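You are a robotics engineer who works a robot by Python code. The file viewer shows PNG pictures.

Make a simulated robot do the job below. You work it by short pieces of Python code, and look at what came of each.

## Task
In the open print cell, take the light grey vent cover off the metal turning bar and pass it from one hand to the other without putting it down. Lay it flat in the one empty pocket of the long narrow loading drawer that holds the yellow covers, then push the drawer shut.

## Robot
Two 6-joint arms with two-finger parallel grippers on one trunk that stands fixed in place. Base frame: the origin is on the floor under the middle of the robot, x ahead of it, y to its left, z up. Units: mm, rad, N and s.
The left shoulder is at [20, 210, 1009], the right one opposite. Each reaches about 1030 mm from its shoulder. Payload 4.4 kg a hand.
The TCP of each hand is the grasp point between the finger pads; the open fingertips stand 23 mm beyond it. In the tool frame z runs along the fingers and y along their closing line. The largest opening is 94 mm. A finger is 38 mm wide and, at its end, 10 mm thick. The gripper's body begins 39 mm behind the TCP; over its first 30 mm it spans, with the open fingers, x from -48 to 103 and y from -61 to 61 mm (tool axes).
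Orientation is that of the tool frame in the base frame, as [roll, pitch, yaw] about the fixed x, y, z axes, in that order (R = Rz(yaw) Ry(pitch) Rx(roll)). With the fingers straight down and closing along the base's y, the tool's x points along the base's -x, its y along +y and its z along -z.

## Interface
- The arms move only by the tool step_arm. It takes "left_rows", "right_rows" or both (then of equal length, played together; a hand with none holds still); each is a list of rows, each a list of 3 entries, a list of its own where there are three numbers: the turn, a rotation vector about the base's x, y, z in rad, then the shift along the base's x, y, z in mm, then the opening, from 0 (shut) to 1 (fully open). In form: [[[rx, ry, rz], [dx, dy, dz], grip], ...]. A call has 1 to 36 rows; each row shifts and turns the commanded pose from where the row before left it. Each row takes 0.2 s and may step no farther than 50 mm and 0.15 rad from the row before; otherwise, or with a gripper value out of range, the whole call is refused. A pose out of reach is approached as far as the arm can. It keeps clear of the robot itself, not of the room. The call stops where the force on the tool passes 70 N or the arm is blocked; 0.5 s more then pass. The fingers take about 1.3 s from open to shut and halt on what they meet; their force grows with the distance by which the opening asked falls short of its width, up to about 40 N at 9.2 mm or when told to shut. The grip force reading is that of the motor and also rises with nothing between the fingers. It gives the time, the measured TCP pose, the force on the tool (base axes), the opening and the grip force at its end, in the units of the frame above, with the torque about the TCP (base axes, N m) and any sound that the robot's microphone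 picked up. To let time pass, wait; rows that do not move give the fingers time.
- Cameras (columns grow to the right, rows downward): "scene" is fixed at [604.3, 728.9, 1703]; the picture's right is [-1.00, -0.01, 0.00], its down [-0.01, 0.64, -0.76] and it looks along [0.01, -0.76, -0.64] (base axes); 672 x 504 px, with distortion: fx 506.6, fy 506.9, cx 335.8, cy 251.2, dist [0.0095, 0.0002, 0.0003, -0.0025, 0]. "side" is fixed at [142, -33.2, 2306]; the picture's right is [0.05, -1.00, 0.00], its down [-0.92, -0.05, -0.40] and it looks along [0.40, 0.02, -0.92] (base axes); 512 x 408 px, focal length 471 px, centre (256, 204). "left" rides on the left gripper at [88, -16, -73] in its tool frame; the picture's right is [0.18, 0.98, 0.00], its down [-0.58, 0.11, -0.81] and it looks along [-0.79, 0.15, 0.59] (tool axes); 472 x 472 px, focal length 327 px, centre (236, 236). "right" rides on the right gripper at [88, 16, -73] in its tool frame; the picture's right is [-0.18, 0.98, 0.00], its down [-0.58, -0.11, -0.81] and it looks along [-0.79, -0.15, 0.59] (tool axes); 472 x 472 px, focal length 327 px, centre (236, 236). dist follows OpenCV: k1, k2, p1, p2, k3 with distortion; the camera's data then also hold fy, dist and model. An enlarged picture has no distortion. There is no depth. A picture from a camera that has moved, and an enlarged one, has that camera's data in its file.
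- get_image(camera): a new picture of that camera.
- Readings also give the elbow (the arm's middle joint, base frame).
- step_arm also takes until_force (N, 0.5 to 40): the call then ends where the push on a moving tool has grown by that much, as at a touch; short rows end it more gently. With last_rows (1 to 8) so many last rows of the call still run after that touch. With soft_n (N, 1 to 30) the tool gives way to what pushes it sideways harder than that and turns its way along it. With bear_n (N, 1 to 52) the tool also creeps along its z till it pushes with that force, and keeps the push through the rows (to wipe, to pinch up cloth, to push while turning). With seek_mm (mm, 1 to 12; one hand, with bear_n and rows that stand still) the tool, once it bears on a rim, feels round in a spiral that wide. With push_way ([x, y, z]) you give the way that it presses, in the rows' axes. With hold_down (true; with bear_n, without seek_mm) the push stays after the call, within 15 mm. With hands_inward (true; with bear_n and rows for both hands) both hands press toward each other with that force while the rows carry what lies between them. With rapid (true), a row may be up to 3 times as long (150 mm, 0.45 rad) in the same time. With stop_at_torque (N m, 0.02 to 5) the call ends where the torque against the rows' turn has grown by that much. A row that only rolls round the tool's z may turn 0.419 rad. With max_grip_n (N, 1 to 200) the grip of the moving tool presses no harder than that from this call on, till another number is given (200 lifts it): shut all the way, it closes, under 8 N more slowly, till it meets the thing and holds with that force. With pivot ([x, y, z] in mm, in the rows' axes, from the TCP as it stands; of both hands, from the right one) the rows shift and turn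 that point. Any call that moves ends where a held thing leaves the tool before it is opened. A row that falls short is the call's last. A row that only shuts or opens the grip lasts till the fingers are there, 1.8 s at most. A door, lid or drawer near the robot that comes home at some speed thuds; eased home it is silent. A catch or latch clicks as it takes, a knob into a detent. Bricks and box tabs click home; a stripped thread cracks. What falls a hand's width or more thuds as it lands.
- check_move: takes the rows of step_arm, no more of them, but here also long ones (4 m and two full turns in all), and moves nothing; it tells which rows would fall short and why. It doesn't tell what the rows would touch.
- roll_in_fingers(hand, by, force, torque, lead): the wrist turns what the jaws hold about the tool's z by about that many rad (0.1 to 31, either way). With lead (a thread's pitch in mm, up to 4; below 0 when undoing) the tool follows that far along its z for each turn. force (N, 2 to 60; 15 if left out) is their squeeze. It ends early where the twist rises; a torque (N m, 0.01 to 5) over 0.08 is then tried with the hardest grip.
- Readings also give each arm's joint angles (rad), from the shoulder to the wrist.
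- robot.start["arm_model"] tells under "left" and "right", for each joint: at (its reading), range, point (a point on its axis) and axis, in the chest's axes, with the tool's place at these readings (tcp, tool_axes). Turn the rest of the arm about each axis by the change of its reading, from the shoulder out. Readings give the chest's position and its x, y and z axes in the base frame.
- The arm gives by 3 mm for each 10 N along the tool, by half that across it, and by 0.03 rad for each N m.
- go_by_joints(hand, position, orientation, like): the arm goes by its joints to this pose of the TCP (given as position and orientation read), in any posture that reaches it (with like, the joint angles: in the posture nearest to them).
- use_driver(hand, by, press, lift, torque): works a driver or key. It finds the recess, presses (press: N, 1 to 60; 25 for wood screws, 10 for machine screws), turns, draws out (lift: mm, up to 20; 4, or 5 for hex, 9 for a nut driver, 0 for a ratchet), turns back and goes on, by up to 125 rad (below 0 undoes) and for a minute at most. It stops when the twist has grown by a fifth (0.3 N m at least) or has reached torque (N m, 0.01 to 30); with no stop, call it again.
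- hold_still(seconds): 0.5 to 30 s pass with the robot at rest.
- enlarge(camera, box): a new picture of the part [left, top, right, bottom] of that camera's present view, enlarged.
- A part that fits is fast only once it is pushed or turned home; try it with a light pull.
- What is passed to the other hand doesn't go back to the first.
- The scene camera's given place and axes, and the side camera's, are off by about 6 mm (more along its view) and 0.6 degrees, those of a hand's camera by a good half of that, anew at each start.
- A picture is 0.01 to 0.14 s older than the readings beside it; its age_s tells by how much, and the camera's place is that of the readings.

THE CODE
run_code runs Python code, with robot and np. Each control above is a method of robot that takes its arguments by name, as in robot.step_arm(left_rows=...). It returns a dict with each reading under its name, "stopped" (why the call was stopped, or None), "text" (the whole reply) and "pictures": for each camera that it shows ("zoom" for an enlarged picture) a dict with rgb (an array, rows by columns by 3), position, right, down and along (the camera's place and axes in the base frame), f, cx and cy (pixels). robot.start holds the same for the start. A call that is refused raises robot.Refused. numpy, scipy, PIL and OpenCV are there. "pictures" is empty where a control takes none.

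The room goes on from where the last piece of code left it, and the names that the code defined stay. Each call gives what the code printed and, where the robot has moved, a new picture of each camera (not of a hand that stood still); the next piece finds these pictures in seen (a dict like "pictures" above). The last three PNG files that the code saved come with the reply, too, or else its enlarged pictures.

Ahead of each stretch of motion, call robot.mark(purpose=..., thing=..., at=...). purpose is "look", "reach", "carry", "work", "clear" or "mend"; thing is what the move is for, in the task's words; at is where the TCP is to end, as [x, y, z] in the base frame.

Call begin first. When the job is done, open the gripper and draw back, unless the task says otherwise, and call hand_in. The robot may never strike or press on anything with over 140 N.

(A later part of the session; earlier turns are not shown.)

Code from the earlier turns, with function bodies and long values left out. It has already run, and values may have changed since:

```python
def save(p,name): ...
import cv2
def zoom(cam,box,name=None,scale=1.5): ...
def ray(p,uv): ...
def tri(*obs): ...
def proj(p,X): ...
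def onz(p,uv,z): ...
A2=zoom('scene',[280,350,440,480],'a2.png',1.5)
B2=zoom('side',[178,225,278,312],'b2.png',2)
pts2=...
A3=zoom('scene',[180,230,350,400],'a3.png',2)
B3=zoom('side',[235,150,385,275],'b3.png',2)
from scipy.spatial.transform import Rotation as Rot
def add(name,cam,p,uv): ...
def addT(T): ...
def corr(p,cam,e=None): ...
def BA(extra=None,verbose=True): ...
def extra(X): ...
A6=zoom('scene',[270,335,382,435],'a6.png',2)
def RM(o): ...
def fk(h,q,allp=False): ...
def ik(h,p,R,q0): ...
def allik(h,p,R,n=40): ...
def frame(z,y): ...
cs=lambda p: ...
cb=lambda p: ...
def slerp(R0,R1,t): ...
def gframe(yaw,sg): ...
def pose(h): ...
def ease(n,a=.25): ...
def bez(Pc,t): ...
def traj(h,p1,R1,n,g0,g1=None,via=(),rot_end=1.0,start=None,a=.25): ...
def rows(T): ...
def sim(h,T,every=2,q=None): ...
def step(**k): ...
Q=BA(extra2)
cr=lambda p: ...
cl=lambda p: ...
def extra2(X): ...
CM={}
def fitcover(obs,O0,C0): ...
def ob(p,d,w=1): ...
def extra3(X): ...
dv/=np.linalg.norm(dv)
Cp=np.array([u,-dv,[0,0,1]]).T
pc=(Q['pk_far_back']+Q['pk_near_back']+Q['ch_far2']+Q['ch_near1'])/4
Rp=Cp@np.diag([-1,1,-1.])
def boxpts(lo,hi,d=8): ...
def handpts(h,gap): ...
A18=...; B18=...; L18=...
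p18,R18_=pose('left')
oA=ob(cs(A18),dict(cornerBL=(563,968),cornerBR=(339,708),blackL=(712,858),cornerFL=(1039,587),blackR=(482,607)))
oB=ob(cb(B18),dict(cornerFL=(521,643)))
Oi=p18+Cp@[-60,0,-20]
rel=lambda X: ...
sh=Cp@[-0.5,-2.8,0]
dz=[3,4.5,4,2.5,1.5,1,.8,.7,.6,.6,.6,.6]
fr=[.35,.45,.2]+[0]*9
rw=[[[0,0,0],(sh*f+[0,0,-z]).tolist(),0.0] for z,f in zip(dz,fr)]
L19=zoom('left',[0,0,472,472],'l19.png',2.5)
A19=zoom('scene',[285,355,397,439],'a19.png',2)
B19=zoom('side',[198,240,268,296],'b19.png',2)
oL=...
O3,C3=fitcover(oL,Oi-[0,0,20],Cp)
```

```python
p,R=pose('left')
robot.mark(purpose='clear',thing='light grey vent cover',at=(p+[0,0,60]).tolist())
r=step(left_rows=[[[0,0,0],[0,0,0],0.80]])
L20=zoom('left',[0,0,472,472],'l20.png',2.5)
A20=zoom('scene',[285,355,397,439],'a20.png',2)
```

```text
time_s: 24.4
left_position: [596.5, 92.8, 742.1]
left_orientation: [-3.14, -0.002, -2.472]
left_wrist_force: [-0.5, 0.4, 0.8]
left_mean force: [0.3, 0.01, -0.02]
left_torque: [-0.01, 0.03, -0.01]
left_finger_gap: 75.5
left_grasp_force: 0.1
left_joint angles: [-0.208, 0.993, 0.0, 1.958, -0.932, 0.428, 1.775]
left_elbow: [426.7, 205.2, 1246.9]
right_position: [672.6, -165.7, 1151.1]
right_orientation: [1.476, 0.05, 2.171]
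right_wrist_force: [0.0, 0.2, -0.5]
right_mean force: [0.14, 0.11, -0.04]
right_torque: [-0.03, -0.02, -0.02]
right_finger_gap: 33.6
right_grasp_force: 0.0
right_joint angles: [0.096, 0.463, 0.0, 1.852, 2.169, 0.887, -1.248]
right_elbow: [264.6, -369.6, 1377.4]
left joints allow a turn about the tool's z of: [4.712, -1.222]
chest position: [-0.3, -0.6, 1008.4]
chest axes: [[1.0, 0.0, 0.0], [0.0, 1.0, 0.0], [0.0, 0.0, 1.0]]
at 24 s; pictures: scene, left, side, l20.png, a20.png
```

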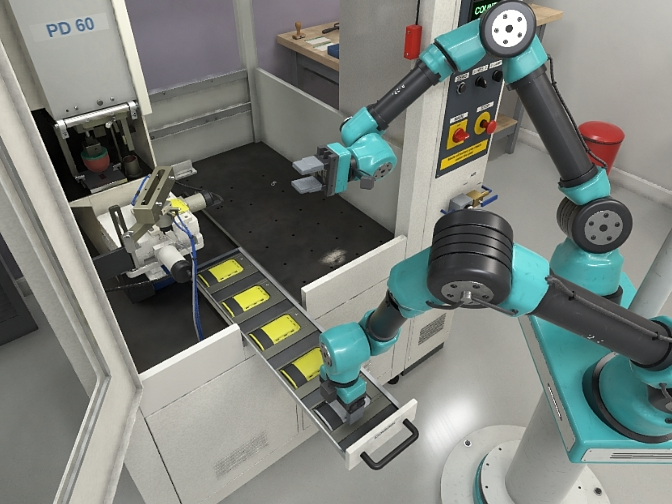

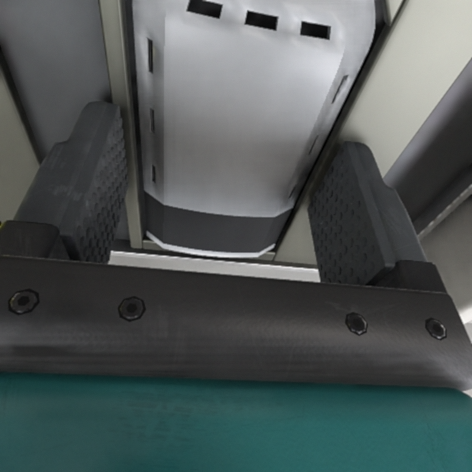

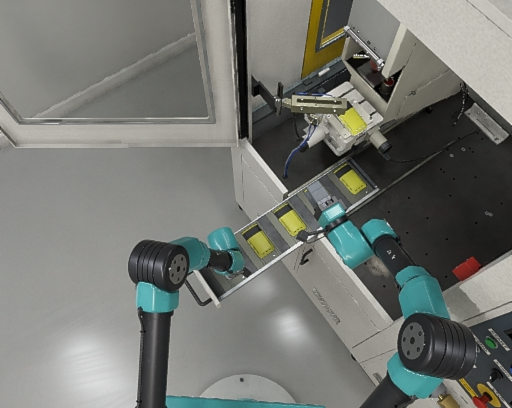

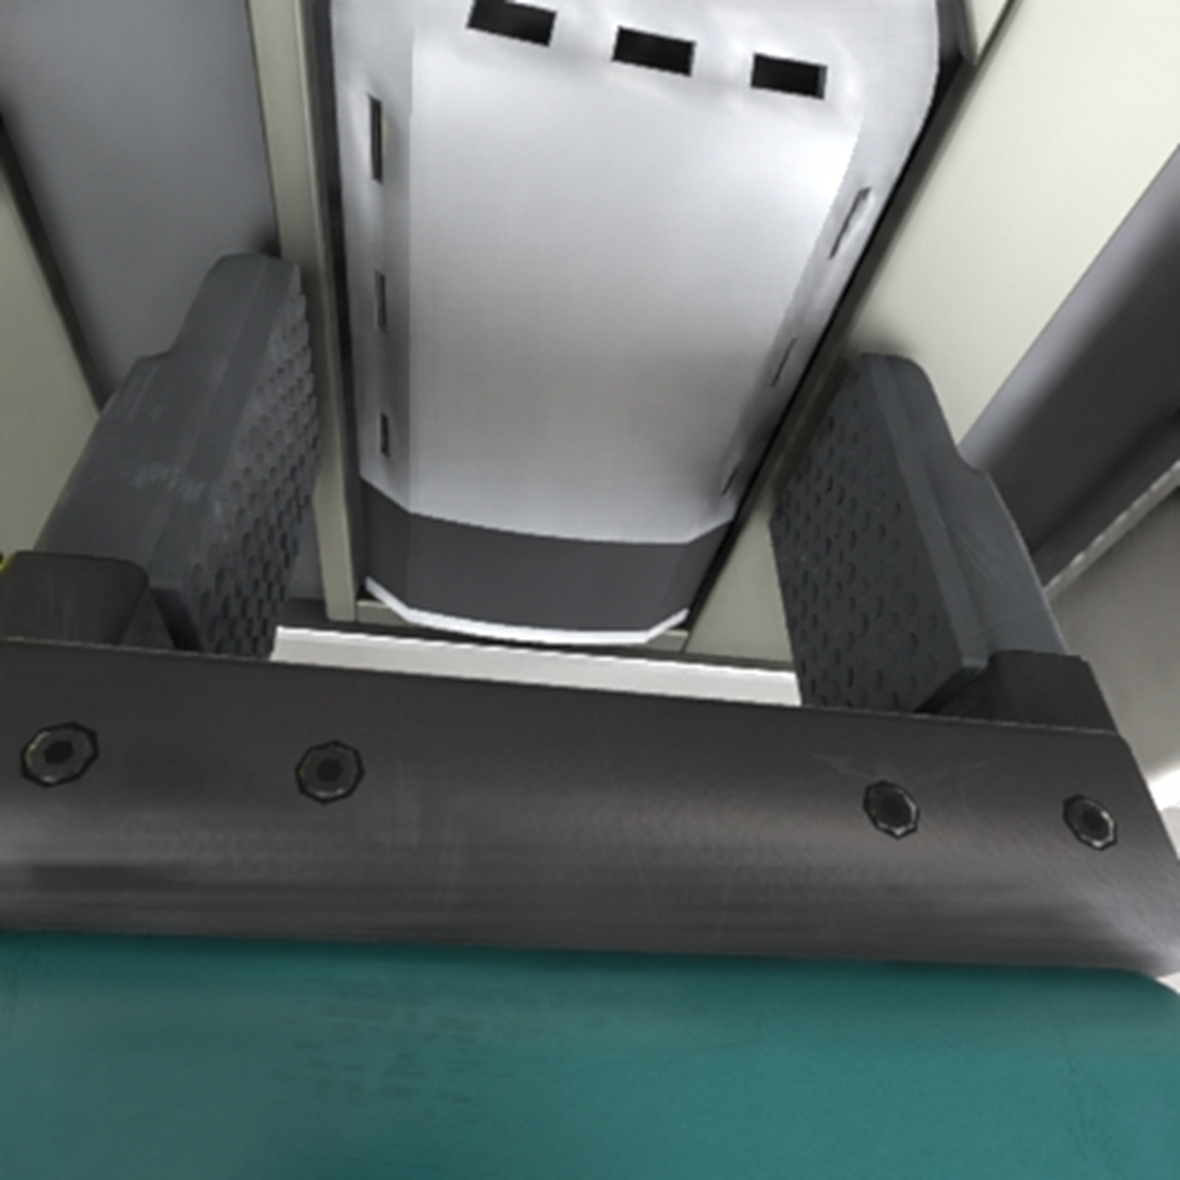

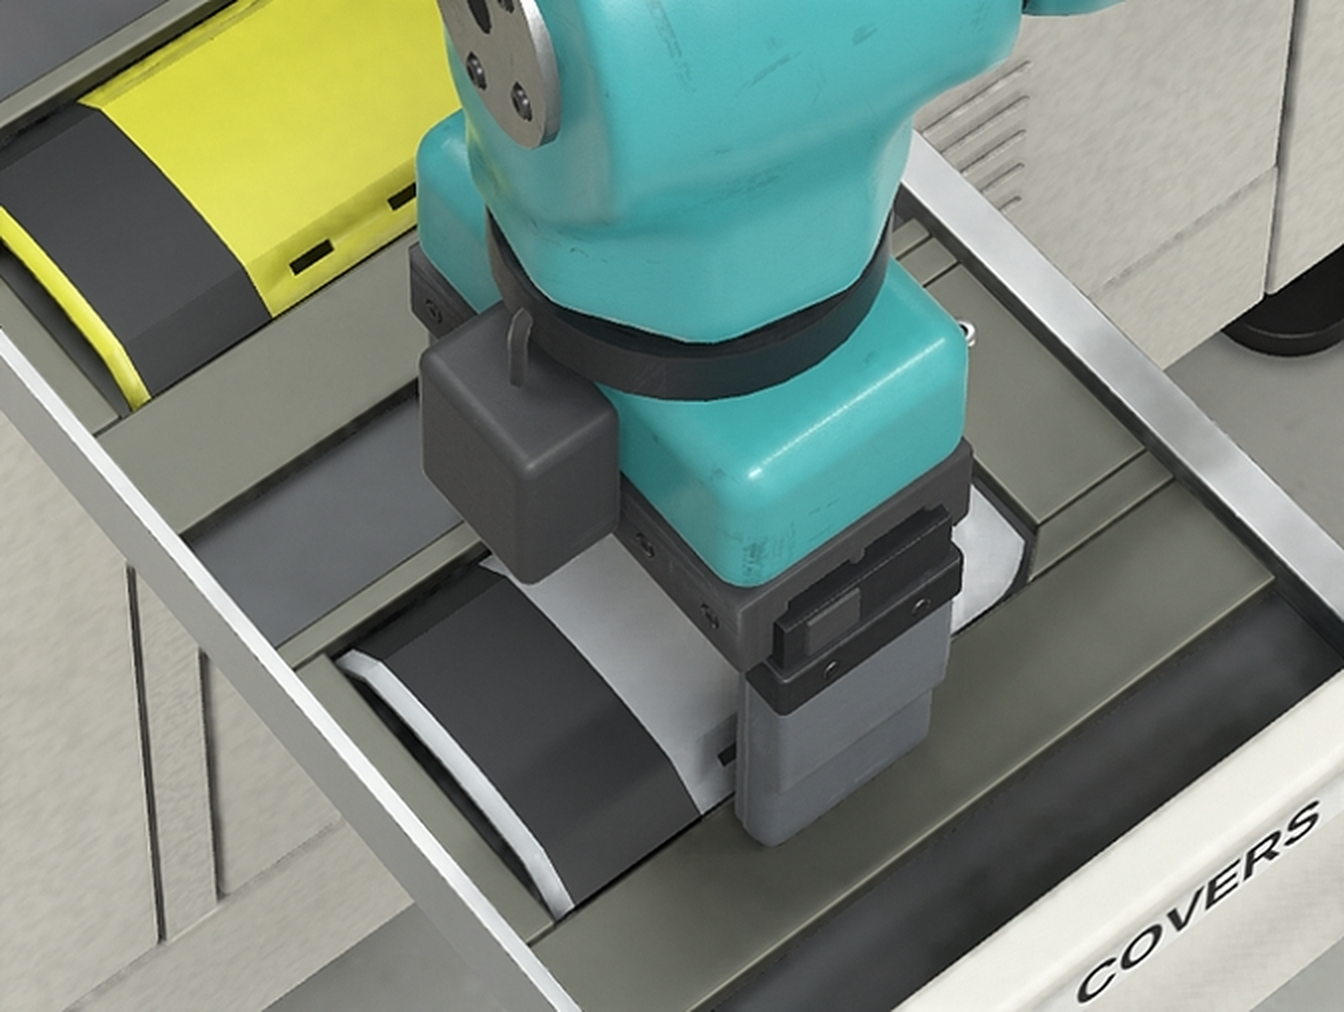

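```python
oL=ob(cl(L20),dict(ventE3=(512,18),ventE2=(654,51),ventE1=(788,77),ventR3=(376,137),ventL3=(851,223),blackR=(361,477),blackL=(733,521),ventR2=(381,302),ventR1=(385,434)),.5)
O4,C4=fitcover(oL,O3,Cp);print([(k,np.round(rel(O4+C4@CM[k]),1).tolist()) for k in ('cornerBL','cornerBR','cornerFL','cornerFR')],Rot.from_matrix(Cp.T@C4).as_rotvec())
for k in pts2:
    if k.startswith('front') or k.startswith('h_'):
        a,b=pts2[k];print(k,rel(tri((cs(A2),a),(cb(B2),b))[0]))
zh=tri((cs(A2),pts2['h_l'][0]),(cb(B2),pts2['h_l'][1]))[0][2]
print('handle bar',zh,[rel(onz(cb(B2),uv,zh)) for uv in ((115,530),(235,713))],[rel(onz(cs(A2),uv,zh)) for uv in ((650,658),(800,530))])
print('notch L',rel(tri((cs(A3),(523,583)),(cb(B3),(339,289)))[0]),rel(tri((cs(A3),(497,554)),(cb(B3),(367,268)))[0]), 'R',rel(tri((cs(A3),(911,373)),(cb(B3),(562,562)))[0]),rel(tri((cs(A3),(886,346)),(cb(B3),(590,543)))[0]))
print('tcp',rel(pose('left')[0]))
```

```text
res [0.5 0.6 1.3 1.8 2.  1.8 0.3 0.5 0.8]
[('cornerBL', [57.6, 30.9, -0.9]), ('cornerBR', [58.4, -34.5, -2.1]), ('cornerFL', [-57.6, 23.4, -1.2]), ('cornerFR', [-57.2, -29.2, -2.4])] [ 0.02  -0.002  0.01 ]
front_tl [ 76.363 102.316  41.309]
front_tr [-113.326  102.836   41.272]
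front_tl2 [ 76.045 113.057  42.582]
front_tr2 [-113.304  113.409   41.153]
h_l [ 42.396 114.306   3.239]
h_r [-78.663 114.254   3.846]
handle bar 720.4699166149346 [array([ 23.88 , 155.015,   3.239]), array([-58.017, 155.335,   3.239])] [array([ 18.485, 157.031,   3.239]), array([-56.049, 155.418,   3.239])]
notch L [  79.841 -302.838   43.839] [  80.655 -322.692   44.878] R [-117.47  -303.835   43.404] [-117.806 -322.507   45.326]
tcp [ 2.654 -3.541 24.869]
at 24 s; pictures: none, as the robot has not moved
```

```python
from scipy.interpolate import CubicSpline
def spl(h,W,R1,n,gs,a=.3):
    p0,R0=pose(h);W=np.vstack([p0,W]);d=np.r_[0,np.cumsum(np.linalg.norm(np.diff(W,axis=0),axis=1))];S=CubicSpline(d/d[-1],W,bc_type='natural')
    return [(p0,R0,gs[0])]+[(S(t),slerp(R0,R1,t),g) for t,g in zip(ease(n,a),gs)]
W=np.array([pc+Cp@w for w in ([1,6,58],[-5,50,88],[-11,112,92],[-16,166,70],[-18,188,34],[-18,185,4])])
n=14;gs=[.8,.8,.8,.65,.5,.35,.2,.08]+[.02]*6
T=spl('left',W,Rp,n,gs);print([np.round(rel(t[0])).tolist() for t in T]);sim('left',T,2)
rw=rows(T);cm=robot.check_move(left_rows=rw);print(cm['text'])
if 'every row is in reach' in cm['text']:
    robot.mark(purpose='reach',thing='loading drawer',at=W[-1].tolist())
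    r=step(left_rows=rw)
    A21=zoom('scene',[280,350,460,485],'a21.png',2)
    B21=zoom('side',[178,215,278,305],'b21.png',2)
```

```text
[[3.0, -4.0, 25.0], [2.0, -3.0, 30.0], [2.0, 0.0, 43.0], [1.0, 8.0, 62.0], [-2.0, 27.0, 78.0], [-5.0, 51.0, 88.0], [-8.0, 77.0, 93.0], [-10.0, 102.0, 93.0], [-12.0, 128.0, 89.0], [-15.0, 152.0, 80.0], [-17.0, 172.0, 64.0], [-18.0, 186.0, 43.0], [-18.0, 188.0, 22.0], [-18.0, 186.0, 9.0], [-18.0, 185.0, 4.0]]
0 [596.  93. 742.] [-0.21  0.99  0.    1.96 -0.93  0.43  1.77] 0.0 elb [ 425.  205. 1246.] wr [597.  93. 919.]
2 [594.  95. 761.] [-0.22  0.96  0.    1.97 -0.88  0.45  1.73] 0.0 elb [ 416.  207. 1260.] wr [594.  96. 938.]
4 [574. 114. 795.] [-0.22  0.86  0.    2.05 -0.86  0.45  1.71] 0.0 elb [ 392.  224. 1293.] wr [574. 114. 972.]
6 [538. 149. 810.] [-0.17  0.77  0.    2.19 -0.98  0.42  1.79] 0.0 elb [ 370.  258. 1317.] wr [538. 149. 987.]
8 [503. 186. 806.] [-0.08  0.72  0.    2.32 -1.23  0.37  1.96] 0.0 elb [ 357.  297. 1323.] wr [503. 186. 983.]
10 [471. 218. 781.] [ 0.06  0.72  0.    2.42 -1.61  0.35  2.22] 0.0 elb [ 357.  341. 1307.] wr [471. 218. 958.]
12 [460. 229. 740.] [ 0.17  0.8   0.    2.42 -1.93  0.37  2.44] 0.0 elb [ 377.  369. 1267.] wr [460. 230. 917.]
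14 [463. 227. 721.] [ 0.19  0.84  0.    2.4  -2.    0.38  2.5 ] 0.0 elb [ 389.  372. 1249.] wr [462. 227. 898.]
max step 26.8 0.001 14
every row is in reach
time_s: 27.7
left_position: [463.2, 227.2, 750.2]
left_orientation: [-3.074, 0.004, -2.471]
left_wrist_force: [-0.1, 0.4, 0.7]
left_torque: [-0.01, -0.02, 0.01]
left_finger_gap: 42.1
left_grasp_force: 0.0
left_joint angles: [0.199, 0.77, 0.0, 2.428, -2.073, 0.326, 2.545]
left_elbow: [371.0, 381.6, 1270.4]
right_position: [672.7, -165.9, 1150.9]
right_orientation: [1.476, 0.05, 2.171]
right_wrist_force: [0.7, -0.3, -0.3]
right_torque: [0.04, 0.0, 0.0]
right_finger_gap: 33.6
right_grasp_force: 0.2
right_joint angles: [0.096, 0.463, 0.0, 1.852, 2.168, 0.887, -1.248]
right_elbow: [264.6, -369.6, 1377.4]
left joints allow a turn about the tool's z of: [5.411, -0.524]
chest position: [-0.4, -0.7, 1008.4]
chest axes: [[1.0, -0.0002, 0.0002], [0.0002, 1.0, 0.0001], [-0.0002, -0.0001, 1.0]]
stops so far: 1, the hardest at 72 N
stopped in row 14 (left hand): the force on the tool passed its limit at 72 N (the readings are from after the stop); the commanded pose is now the measured one
at 28 s; hardest force stop 72 N; pictures: scene, left, side, a21.png, b21.png
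```

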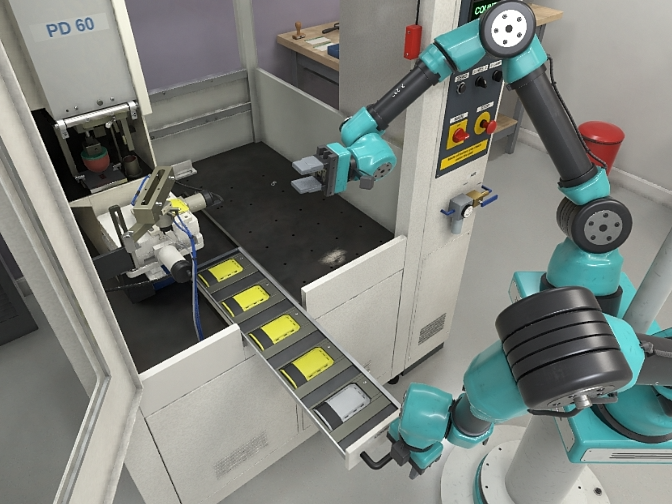

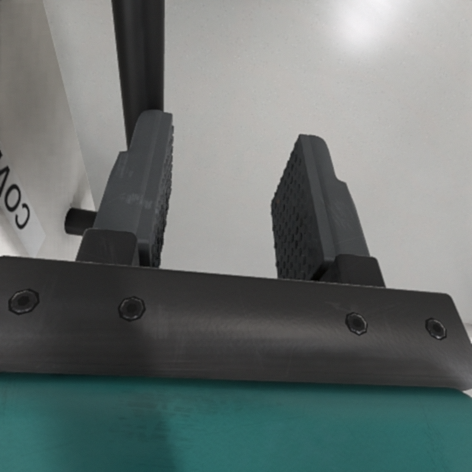

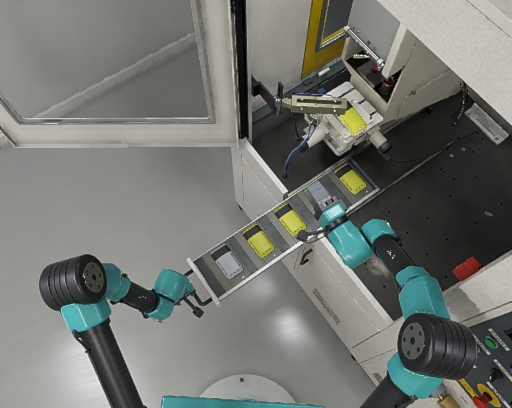

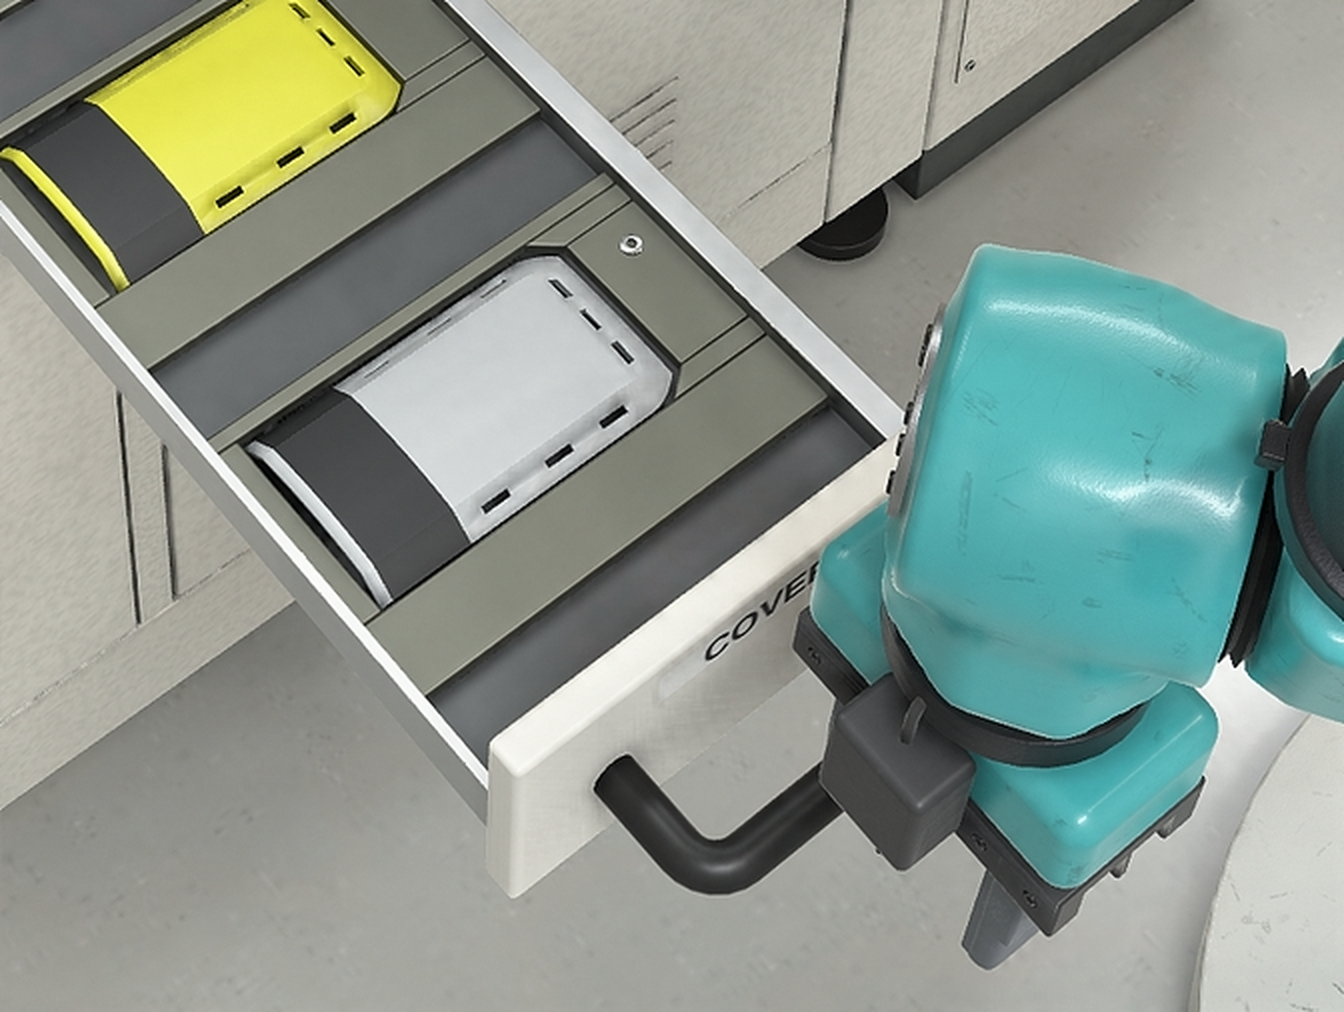

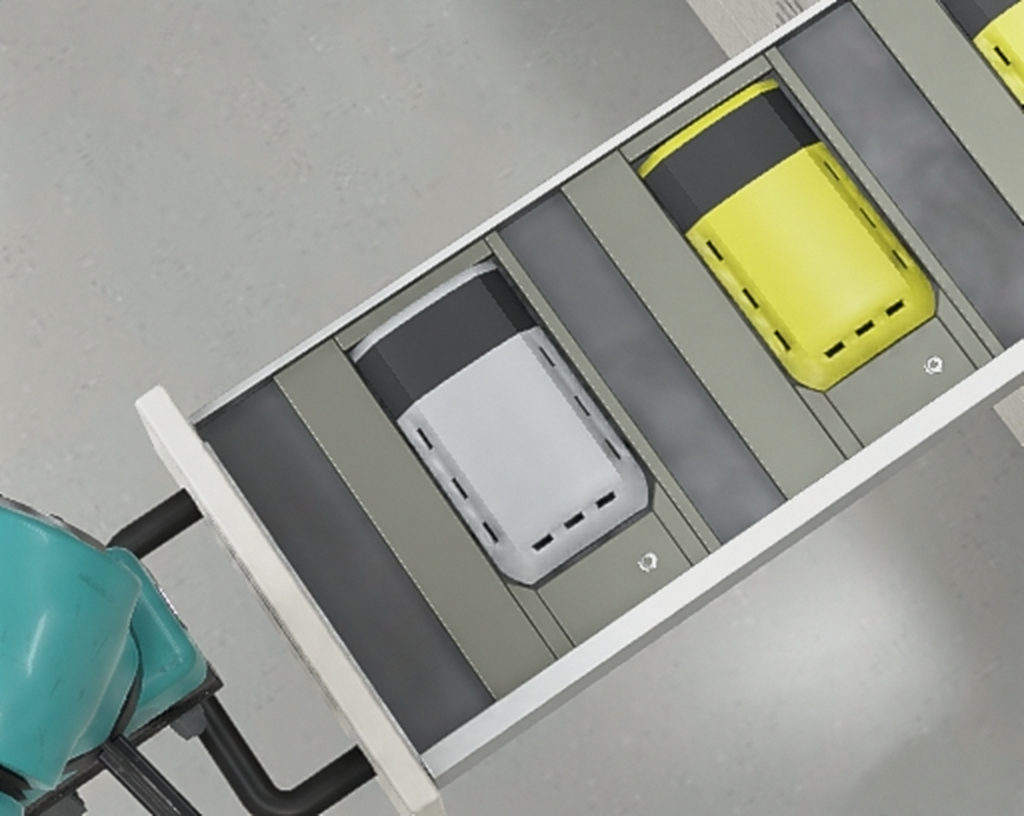

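```python
print('drawer moved',rel(tri((cs(A21),(630,243)),(cb(B21),(648,562)))[0])-rel(Q['screw']))
for k,a,b in (('L1',(496,500),(425,438)),('L3',(614,416),(489,531)),('E1',(623,351),(542,542)),('E3',(560,288),(605,500)),('yL1',(229,197),(714,250)),('yL3',(343,123),(781,341)),('yE1',(354,66),(835,349)),('yE3',(300,10),(895,308))):
    print(k,rel(tri((cs(A21),a),(cb(B21),b))[0]))
tg=pc+Cp@[-18,183,4]
robot.mark(purpose='mend',thing='loading drawer',at=tg.tolist())
r=step(left_rows=[[[0,0,0],[0,0,0],0.03]],max_grip_n=200)
print(rel(pose('left')[0]))
```

```text
drawer moved [ 0.356 -0.676  1.081]
L1 [12.917 27.572  1.967]
L3 [-32.026  28.11    2.83 ]
E1 [-47.767  14.141   5.221]
E3 [-47.795 -15.004   4.319]
yL1 [  10.843 -106.953    1.675]
yL3 [ -34.579 -106.934    1.823]
yE1 [ -50.043 -121.49     4.062]
yE3 [ -50.069 -150.289    4.272]
time_s: 28.7
left_position: [461.7, 228.6, 748.8]
left_orientation: [-3.093, 0.004, -2.473]
left_wrist_force: [-0.3, 0.2, -0.4]
left_mean force: [-0.62, 0.3, 1.23]
left_torque: [-0.04, -0.01, -0.02]
left_finger_gap: 3.3
left_grasp_force: 0.0
left_joint angles: [0.185, 0.773, 0.0, 2.426, -2.019, 0.337, 2.508]
left_elbow: [372.0, 377.1, 1275.1]
right_position: [672.6, -165.6, 1151.1]
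right_orientation: [1.477, 0.049, 2.172]
right_wrist_force: [-0.5, -0.5, 0.8]
right_mean force: [-0.04, -0.22, 0.13]
right_torque: [-0.01, -0.03, -0.03]
right_finger_gap: 33.6
right_grasp_force: 0.0
right_joint angles: [0.096, 0.463, 0.0, 1.852, 2.169, 0.887, -1.248]
right_elbow: [264.6, -369.6, 1377.4]
left joints allow a turn about the tool's z of: [5.411, -0.524]
chest position: [-0.3, -0.6, 1008.4]
chest axes: [[1.0, 0.0, 0.0], [0.0, 1.0, 0.0], [0.0, 0.0, 1.0]]
stops so far: 1, the hardest at 72 N
[-17.646 186.724  31.569]
at 29 s; pictures: scene, left, side
```

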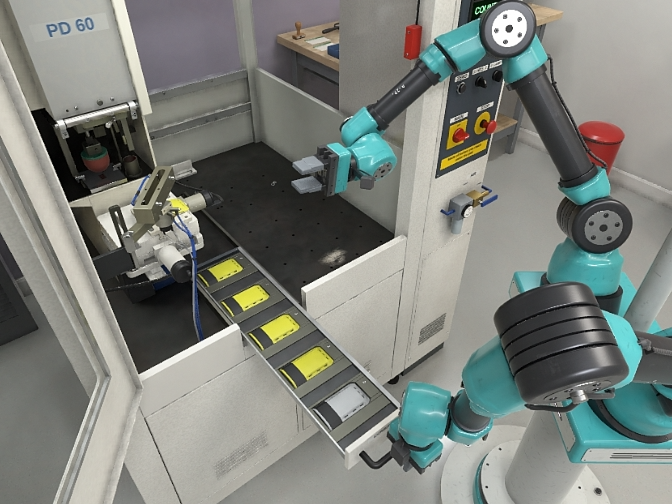

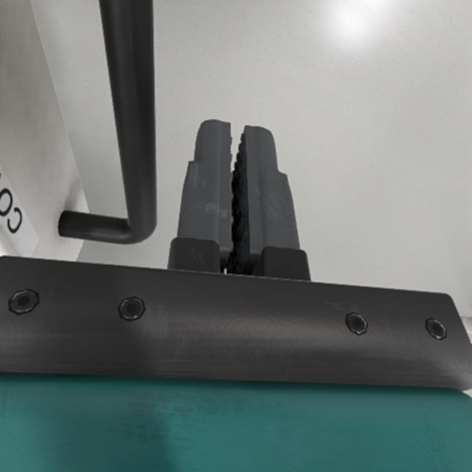

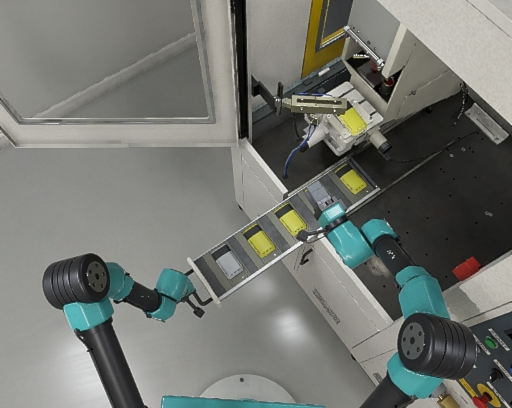

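```python
p,R=pose('left')
robot.mark(purpose='work',thing='loading drawer',at=(pc+Cp@[-18,175-412,4]).tolist())
T=traj('left',pc+Cp@[-18,160,4],Rp,10,.03,.03,via=[pc+Cp@[-18,186,4],pc+Cp@[-18,184,4]],rot_end=.5,a=.15)
print([np.round(rel(t[0])).tolist() for t in T])
r=step(left_rows=rows(T),until_force=25)
print(rel(pose('left')[0]),Cp.T@np.array(r['left_wrist_force']))
```

```text
[[-18.0, 187.0, 32.0], [-18.0, 187.0, 27.0], [-18.0, 186.0, 20.0], [-18.0, 185.0, 14.0], [-18.0, 184.0, 10.0], [-18.0, 182.0, 7.0], [-18.0, 179.0, 6.0], [-18.0, 175.0, 5.0], [-18.0, 170.0, 4.0], [-18.0, 164.0, 4.0], [-18.0, 160.0, 4.0]]
max step 7.3 0.011 10
time_s: 31.4
left_position: [478.5, 206.4, 721.2]
left_orientation: [-3.138, 0.002, -2.461]
left_wrist_force: [-1.2, 3.5, -0.9]
left_torque: [0.0, 0.05, 0.1]
left_finger_gap: 3.1
left_grasp_force: 0.1
left_joint angles: [0.127, 0.862, 0.0, 2.36, -1.909, 0.367, 2.475]
left_elbow: [398.6, 346.2, 1247.2]
right_position: [672.6, -165.8, 1151.2]
right_orientation: [1.476, 0.048, 2.17]
right_wrist_force: [0.6, 0.5, -0.2]
right_torque: [-0.02, -0.01, 0.03]
right_finger_gap: 33.6
right_grasp_force: 0.0
right_joint angles: [0.096, 0.461, 0.0, 1.852, 2.169, 0.887, -1.248]
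right_elbow: [264.6, -369.6, 1377.4]
left joints allow a turn about the tool's z of: [5.411, -0.524]
chest position: [-0.3, -0.6, 1008.4]
chest axes: [[1.0, 0.0001, 0.0], [-0.0001, 1.0, 0.0], [0.0, 0.0, 1.0]]
stops so far: 1, the hardest at 72 N
[-18.414 158.894   3.969] [ 1.252  3.482 -0.9  ]
at 31 s; pictures: scene, left, side
```

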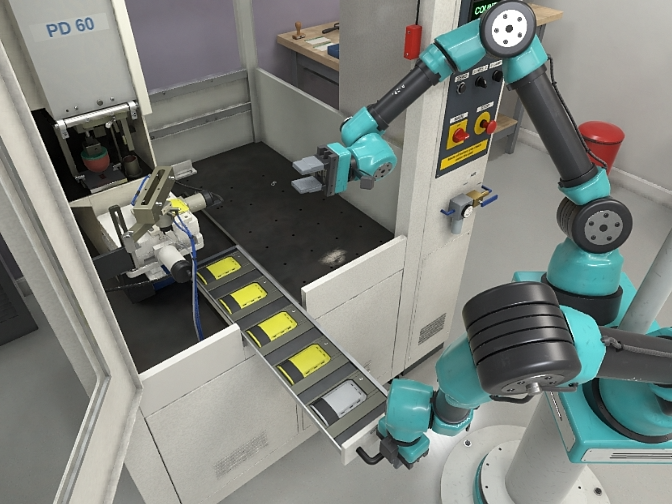

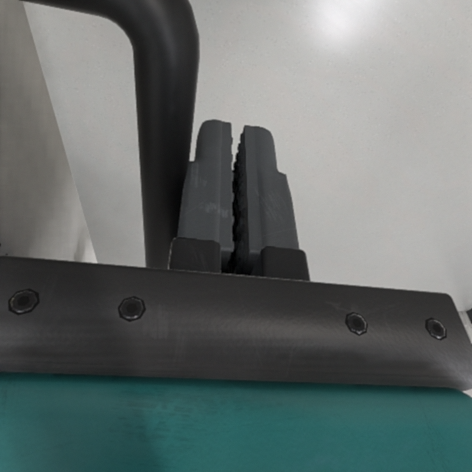

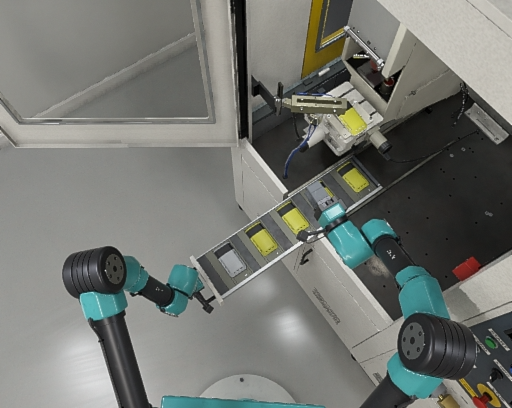

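```python
T=traj('left',pc+Cp@[-18,-205,4],Rp,22,.03,.03,a=.2)
sim('left',T,4)
rw=rows(T);cm=robot.check_move(left_rows=rw+[[[0,0,0],(dv*45).tolist(),.03]]);print(cm['text'])
if 'every row is in reach' in cm['text']:
    r=step(left_rows=rw)
    print(rel(pose('left')[0]),Cp.T@np.array(r['left_wrist_force']))
    A22=zoom('scene',[170,220,370,370],'a22.png',1.8)
    B22=zoom('side',[260,90,490,275],'b22.png',2)
```

```text
0 [478. 206. 721.] [ 0.13  0.86  0.    2.36 -1.92  0.37  2.48] 0.0 elb [ 398.  349. 1248.] wr [478. 207. 898.]
4 [508. 170. 721.] [ 0.02  0.9   0.    2.28 -1.72  0.35  2.38] 0.0 elb [ 412.  306. 1247.] wr [507. 170. 898.]
8 [556. 110. 721.] [-0.14  0.98  0.    2.11 -1.31  0.36  2.11] 0.0 elb [ 427.  234. 1241.] wr [556. 110. 898.]
12 [605.  49. 721.] [-0.26  1.07  0.    1.88 -0.91  0.43  1.81] 0.0 elb [ 435.  169. 1223.] wr [604.  50. 898.]
16 [653. -11. 721.] [-0.35  1.18  0.    1.61 -0.64  0.57  1.61] 0.0 elb [ 441.  114. 1193.] wr [653. -11. 898.]
20 [698. -67. 721.] [-0.4   1.3   0.    1.32 -0.49  0.73  1.48] 0.0 elb [ 444.   68. 1151.] wr [698. -67. 898.]
22 [706. -77. 721.] [-0.41  1.33  0.    1.26 -0.47  0.76  1.47] 0.0 elb [ 444.   60. 1141.] wr [706. -77. 898.]
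max step 19.3 0.0 22
every row is in reach
time_s: 36.1
left_position: [705.1, -78.2, 722.3]
left_orientation: [3.139, -0.005, -2.466]
left_wrist_force: [-1.8, 2.9, -1.3]
left_torque: [-0.01, 0.02, 0.07]
left_finger_gap: 3.2
left_grasp_force: 0.1
left_joint angles: [-0.414, 1.328, 0.0, 1.251, -0.463, 0.77, 1.461]
left_elbow: [444.4, 59.4, 1142.8]
right_position: [672.6, -165.6, 1151.1]
right_orientation: [1.476, 0.048, 2.17]
right_wrist_force: [-0.3, -0.5, 0.4]
right_torque: [0.02, -0.01, 0.0]
right_finger_gap: 33.6
right_grasp_force: 0.0
right_joint angles: [0.096, 0.463, 0.0, 1.852, 2.169, 0.887, -1.248]
right_elbow: [264.6, -369.6, 1377.4]
left joints allow a turn about the tool's z of: [4.363, -1.571]
chest position: [-0.3, -0.6, 1008.4]
chest axes: [[1.0, 0.0, 0.0], [0.0, 1.0, 0.0], [0.0, 0.0, 1.0]]
stops so far: 1, the hardest at 72 N
[ -19.502 -204.896    5.069] [ 0.408  3.389 -1.3  ]
at 36 s; pictures: scene, left, side, a22.png, b22.png
```

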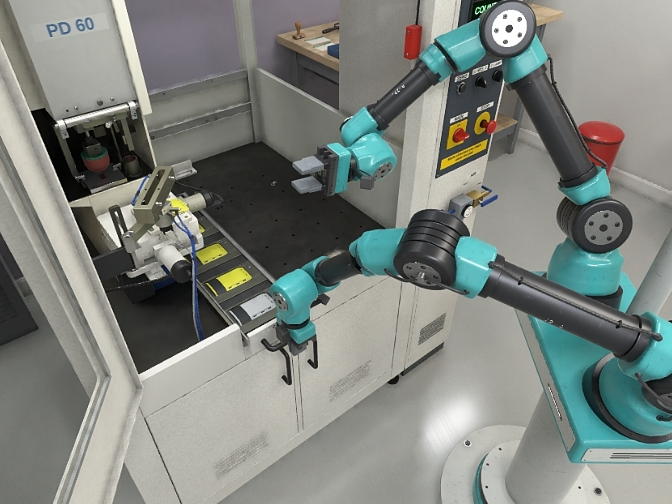

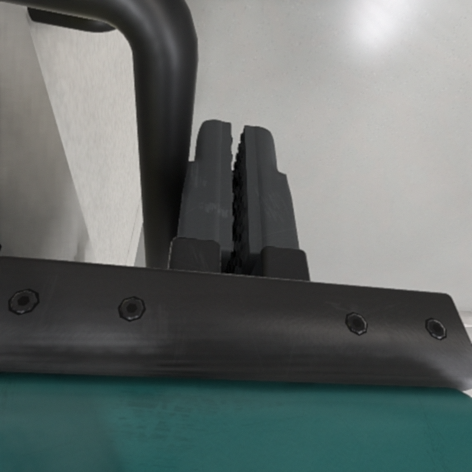

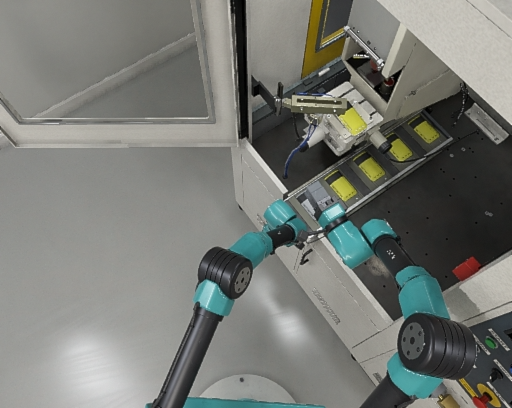

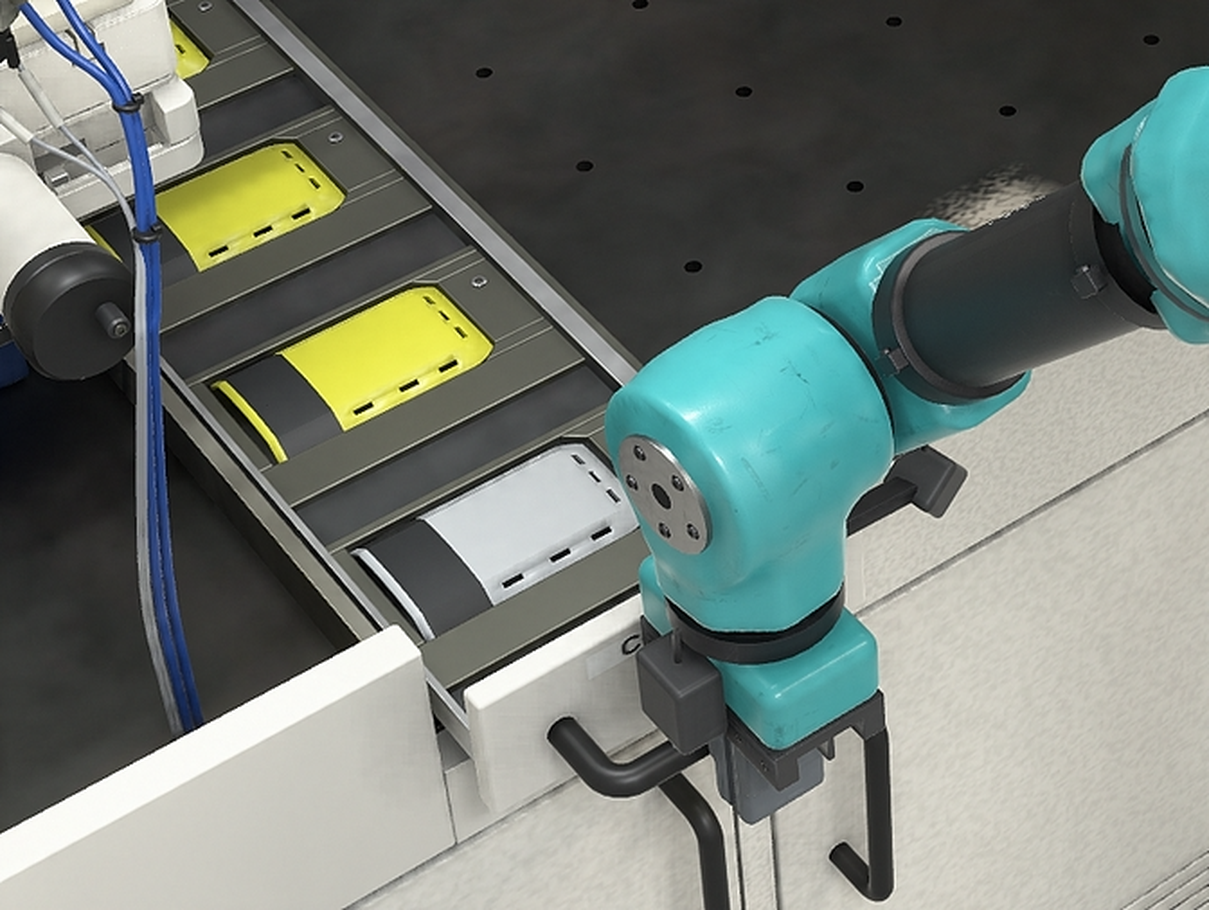

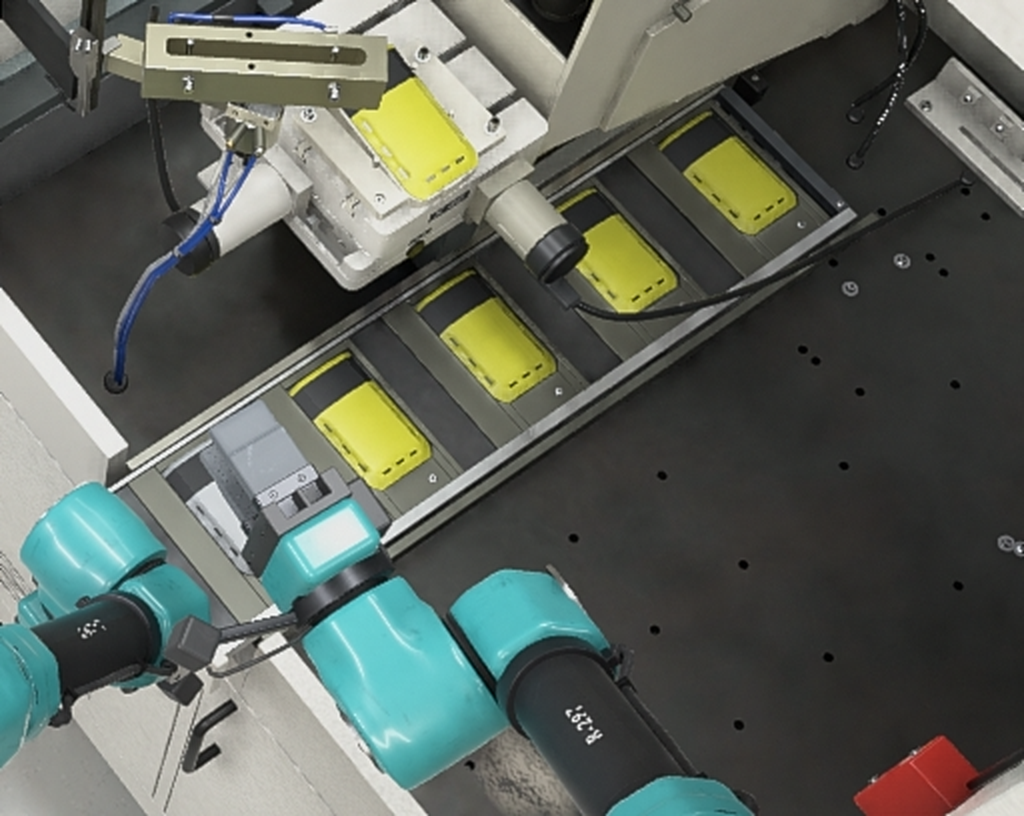

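```python
rw=[[[0,0,0],(dv*d).tolist(),.03] for d in [3,4.5,4.5,4.5,4,3]+[2.2]*13]
r=step(left_rows=rw,until_force=12)
print(rel(pose('left')[0]),Cp.T@np.array(r['left_wrist_force']))
A23=zoom('scene',[205,270,317,354],'a23.png',1.8)
B23=zoom('side',[395,90,480,158],'b23.png',2)
```

```text
time_s: 38.2
left_position: [719.3, -95.6, 721.8]
left_orientation: [3.141, -0.003, -2.466]
left_wrist_force: [-4.6, 2.6, 0.6]
left_torque: [0.02, -0.01, 0.07]
left_finger_gap: 2.6
left_grasp_force: 0.1
left_joint angles: [-0.428, 1.374, 0.0, 1.143, -0.435, 0.826, 1.433]
left_elbow: [441.9, 46.4, 1122.7]
right_position: [672.5, -166.1, 1151.2]
right_orientation: [1.476, 0.048, 2.17]
right_wrist_force: [0.2, -0.3, 0.0]
right_torque: [-0.01, -0.01, -0.03]
right_finger_gap: 33.6
right_grasp_force: 0.0
right_joint angles: [0.096, 0.461, 0.0, 1.852, 2.169, 0.887, -1.248]
right_elbow: [264.6, -369.6, 1377.4]
left joints allow a turn about the tool's z of: [4.363, -1.571]
chest position: [-0.4, -0.6, 1008.4]
chest axes: [[1.0, -0.0002, 0.0001], [0.0002, 1.0, 0.0], [-0.0001, 0.0, 1.0]]
heard: click
stops so far: 1, the hardest at 72 N
stopped in row 8 (left hand): the force on the tool changed by as much as was asked; the commanded pose now lies on the row's line, as far along as the tool got
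[ -19.299 -227.354    4.569] [-1.964  4.905  0.6  ]
at 38 s; pictures: scene, left, side, a23.png, b23.png
```

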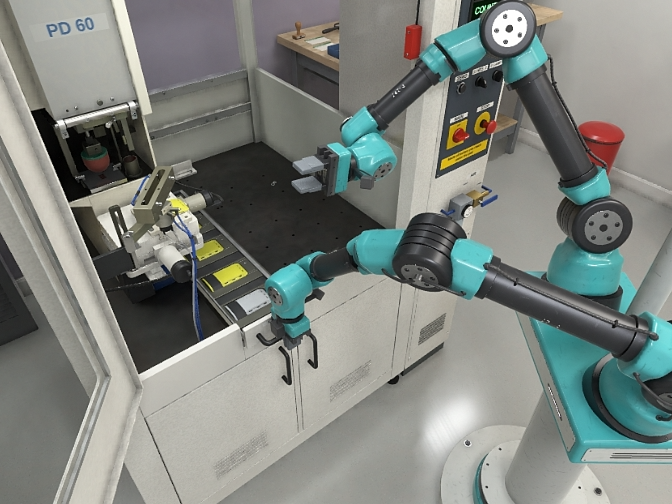

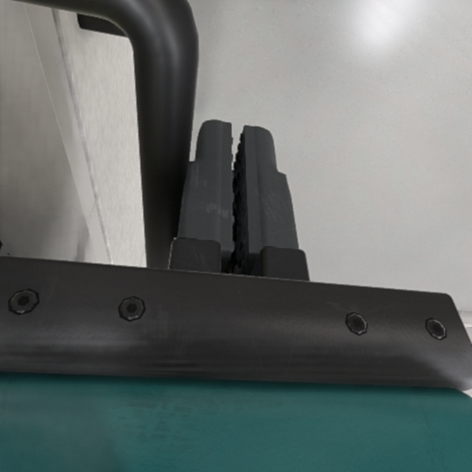

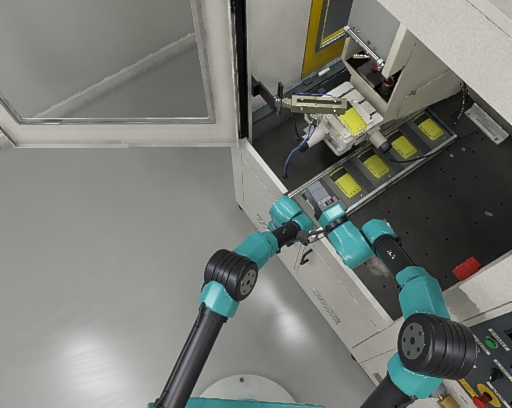

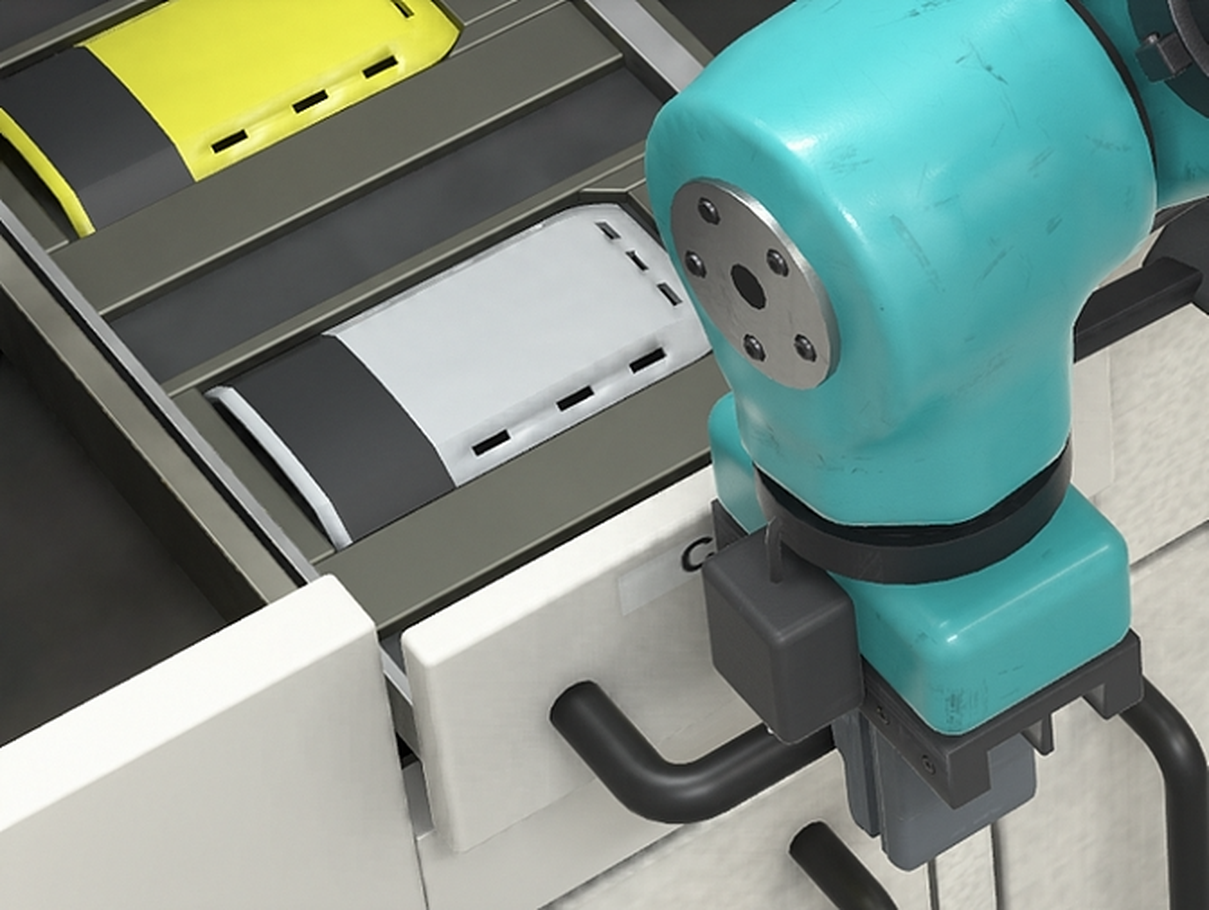

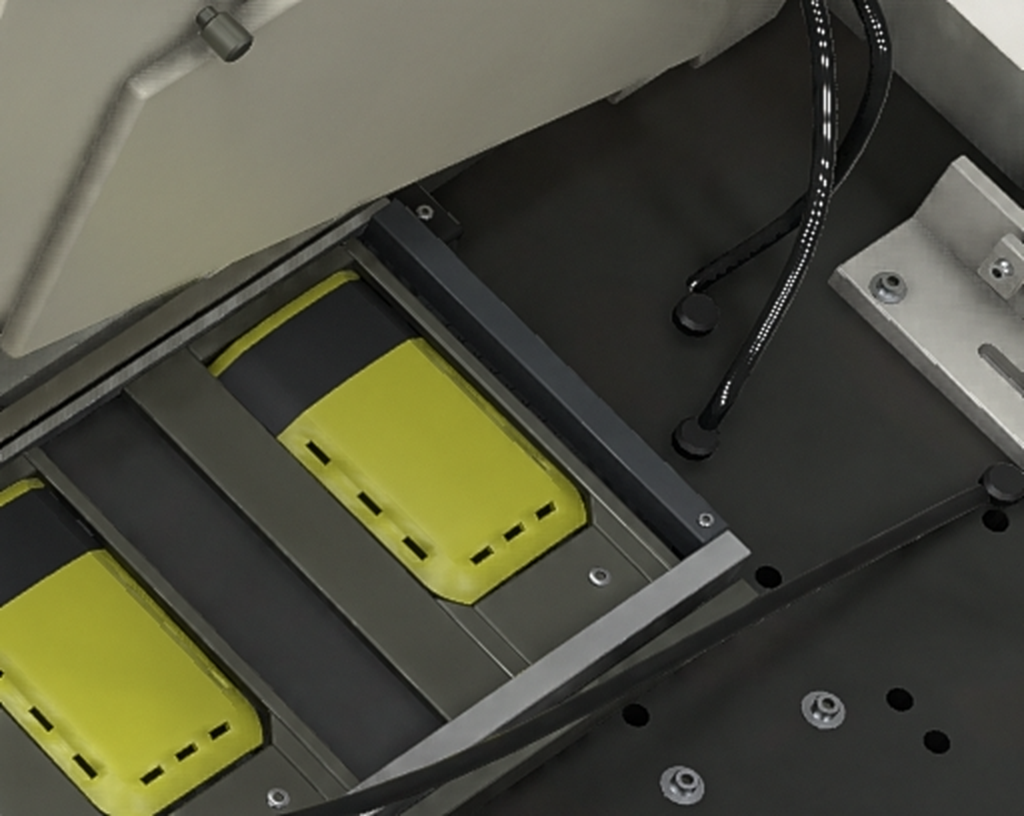

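```python
print('panel inner corner',rel(onz(cs(A23),(401,634),pc[2]+41.3)),'wall corner',rel(onz(cs(A23),(376,624),pc[2]+43.8)))
rw=[[[0,0,0],(dv*1.2).tolist(),.03] for i in range(5)]
r=step(left_rows=rw,until_force=16)
print(rel(pose('left')[0]),Cp.T@np.array(r['left_wrist_force']))
A24=zoom('scene',[205,270,317,354],'a24.png',1.8)
B24=zoom('side',[395,90,480,158],'b24.png',2)
g=lambda p,b:cv2.cvtColor(p['rgb'],cv2.COLOR_RGB2GRAY)[b[1]:b[3],b[0]:b[2]].astype(np.float32)
print('shift px',cv2.phaseCorrelate(g(A23,(0,0,620,540)),g(A24,(0,0,620,540))),cv2.phaseCorrelate(g(B23,(200,260,640,640)),g(B24,(200,260,640,640))))
```

```text
panel inner corner [  75.92 -300.4    41.3 ] wall corner [  79.73  -304.442   43.8  ]
time_s: 40.0
left_position: [719.4, -95.9, 722.0]
left_orientation: [3.137, -0.004, -2.461]
left_wrist_force: [-5.5, 5.2, 1.7]
left_torque: [-0.01, -0.02, 0.15]
left_finger_gap: 2.4
left_grasp_force: 0.0
left_joint angles: [-0.428, 1.375, 0.0, 1.14, -0.435, 0.833, 1.436]
left_elbow: [442.3, 43.9, 1123.4]
right_position: [672.5, -165.8, 1151.2]
right_orientation: [1.476, 0.048, 2.17]
right_wrist_force: [-0.1, 1.2, 0.1]
right_torque: [-0.03, -0.01, -0.03]
right_finger_gap: 33.6
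right_grasp_force: 0.1
right_joint angles: [0.096, 0.463, 0.0, 1.852, 2.169, 0.887, -1.248]
right_elbow: [264.6, -369.6, 1377.4]
left joints allow a turn about the tool's z of: [4.363, -1.571]
chest position: [-0.4, -0.5, 1008.4]
chest axes: [[1.0, -0.0002, 0.0001], [0.0002, 1.0, -0.0001], [-0.0001, 0.0001, 1.0]]
stops so far: 1, the hardest at 72 N
stopped in row 5 (left hand): the force on the tool changed by as much as was asked; the commanded pose now lies on the row's line, as far along as the tool got
[ -19.408 -227.651    4.769] [-1.041  7.497  1.7  ]
shift px ((0.5084041365112171, 0.012737822824021805), 1.0277506510416667) ((0.0004418800156145153, 0.010124025505092504), 1.0399615195945457)
at 40 s; pictures: scene, side, a24.png, b24.png
```

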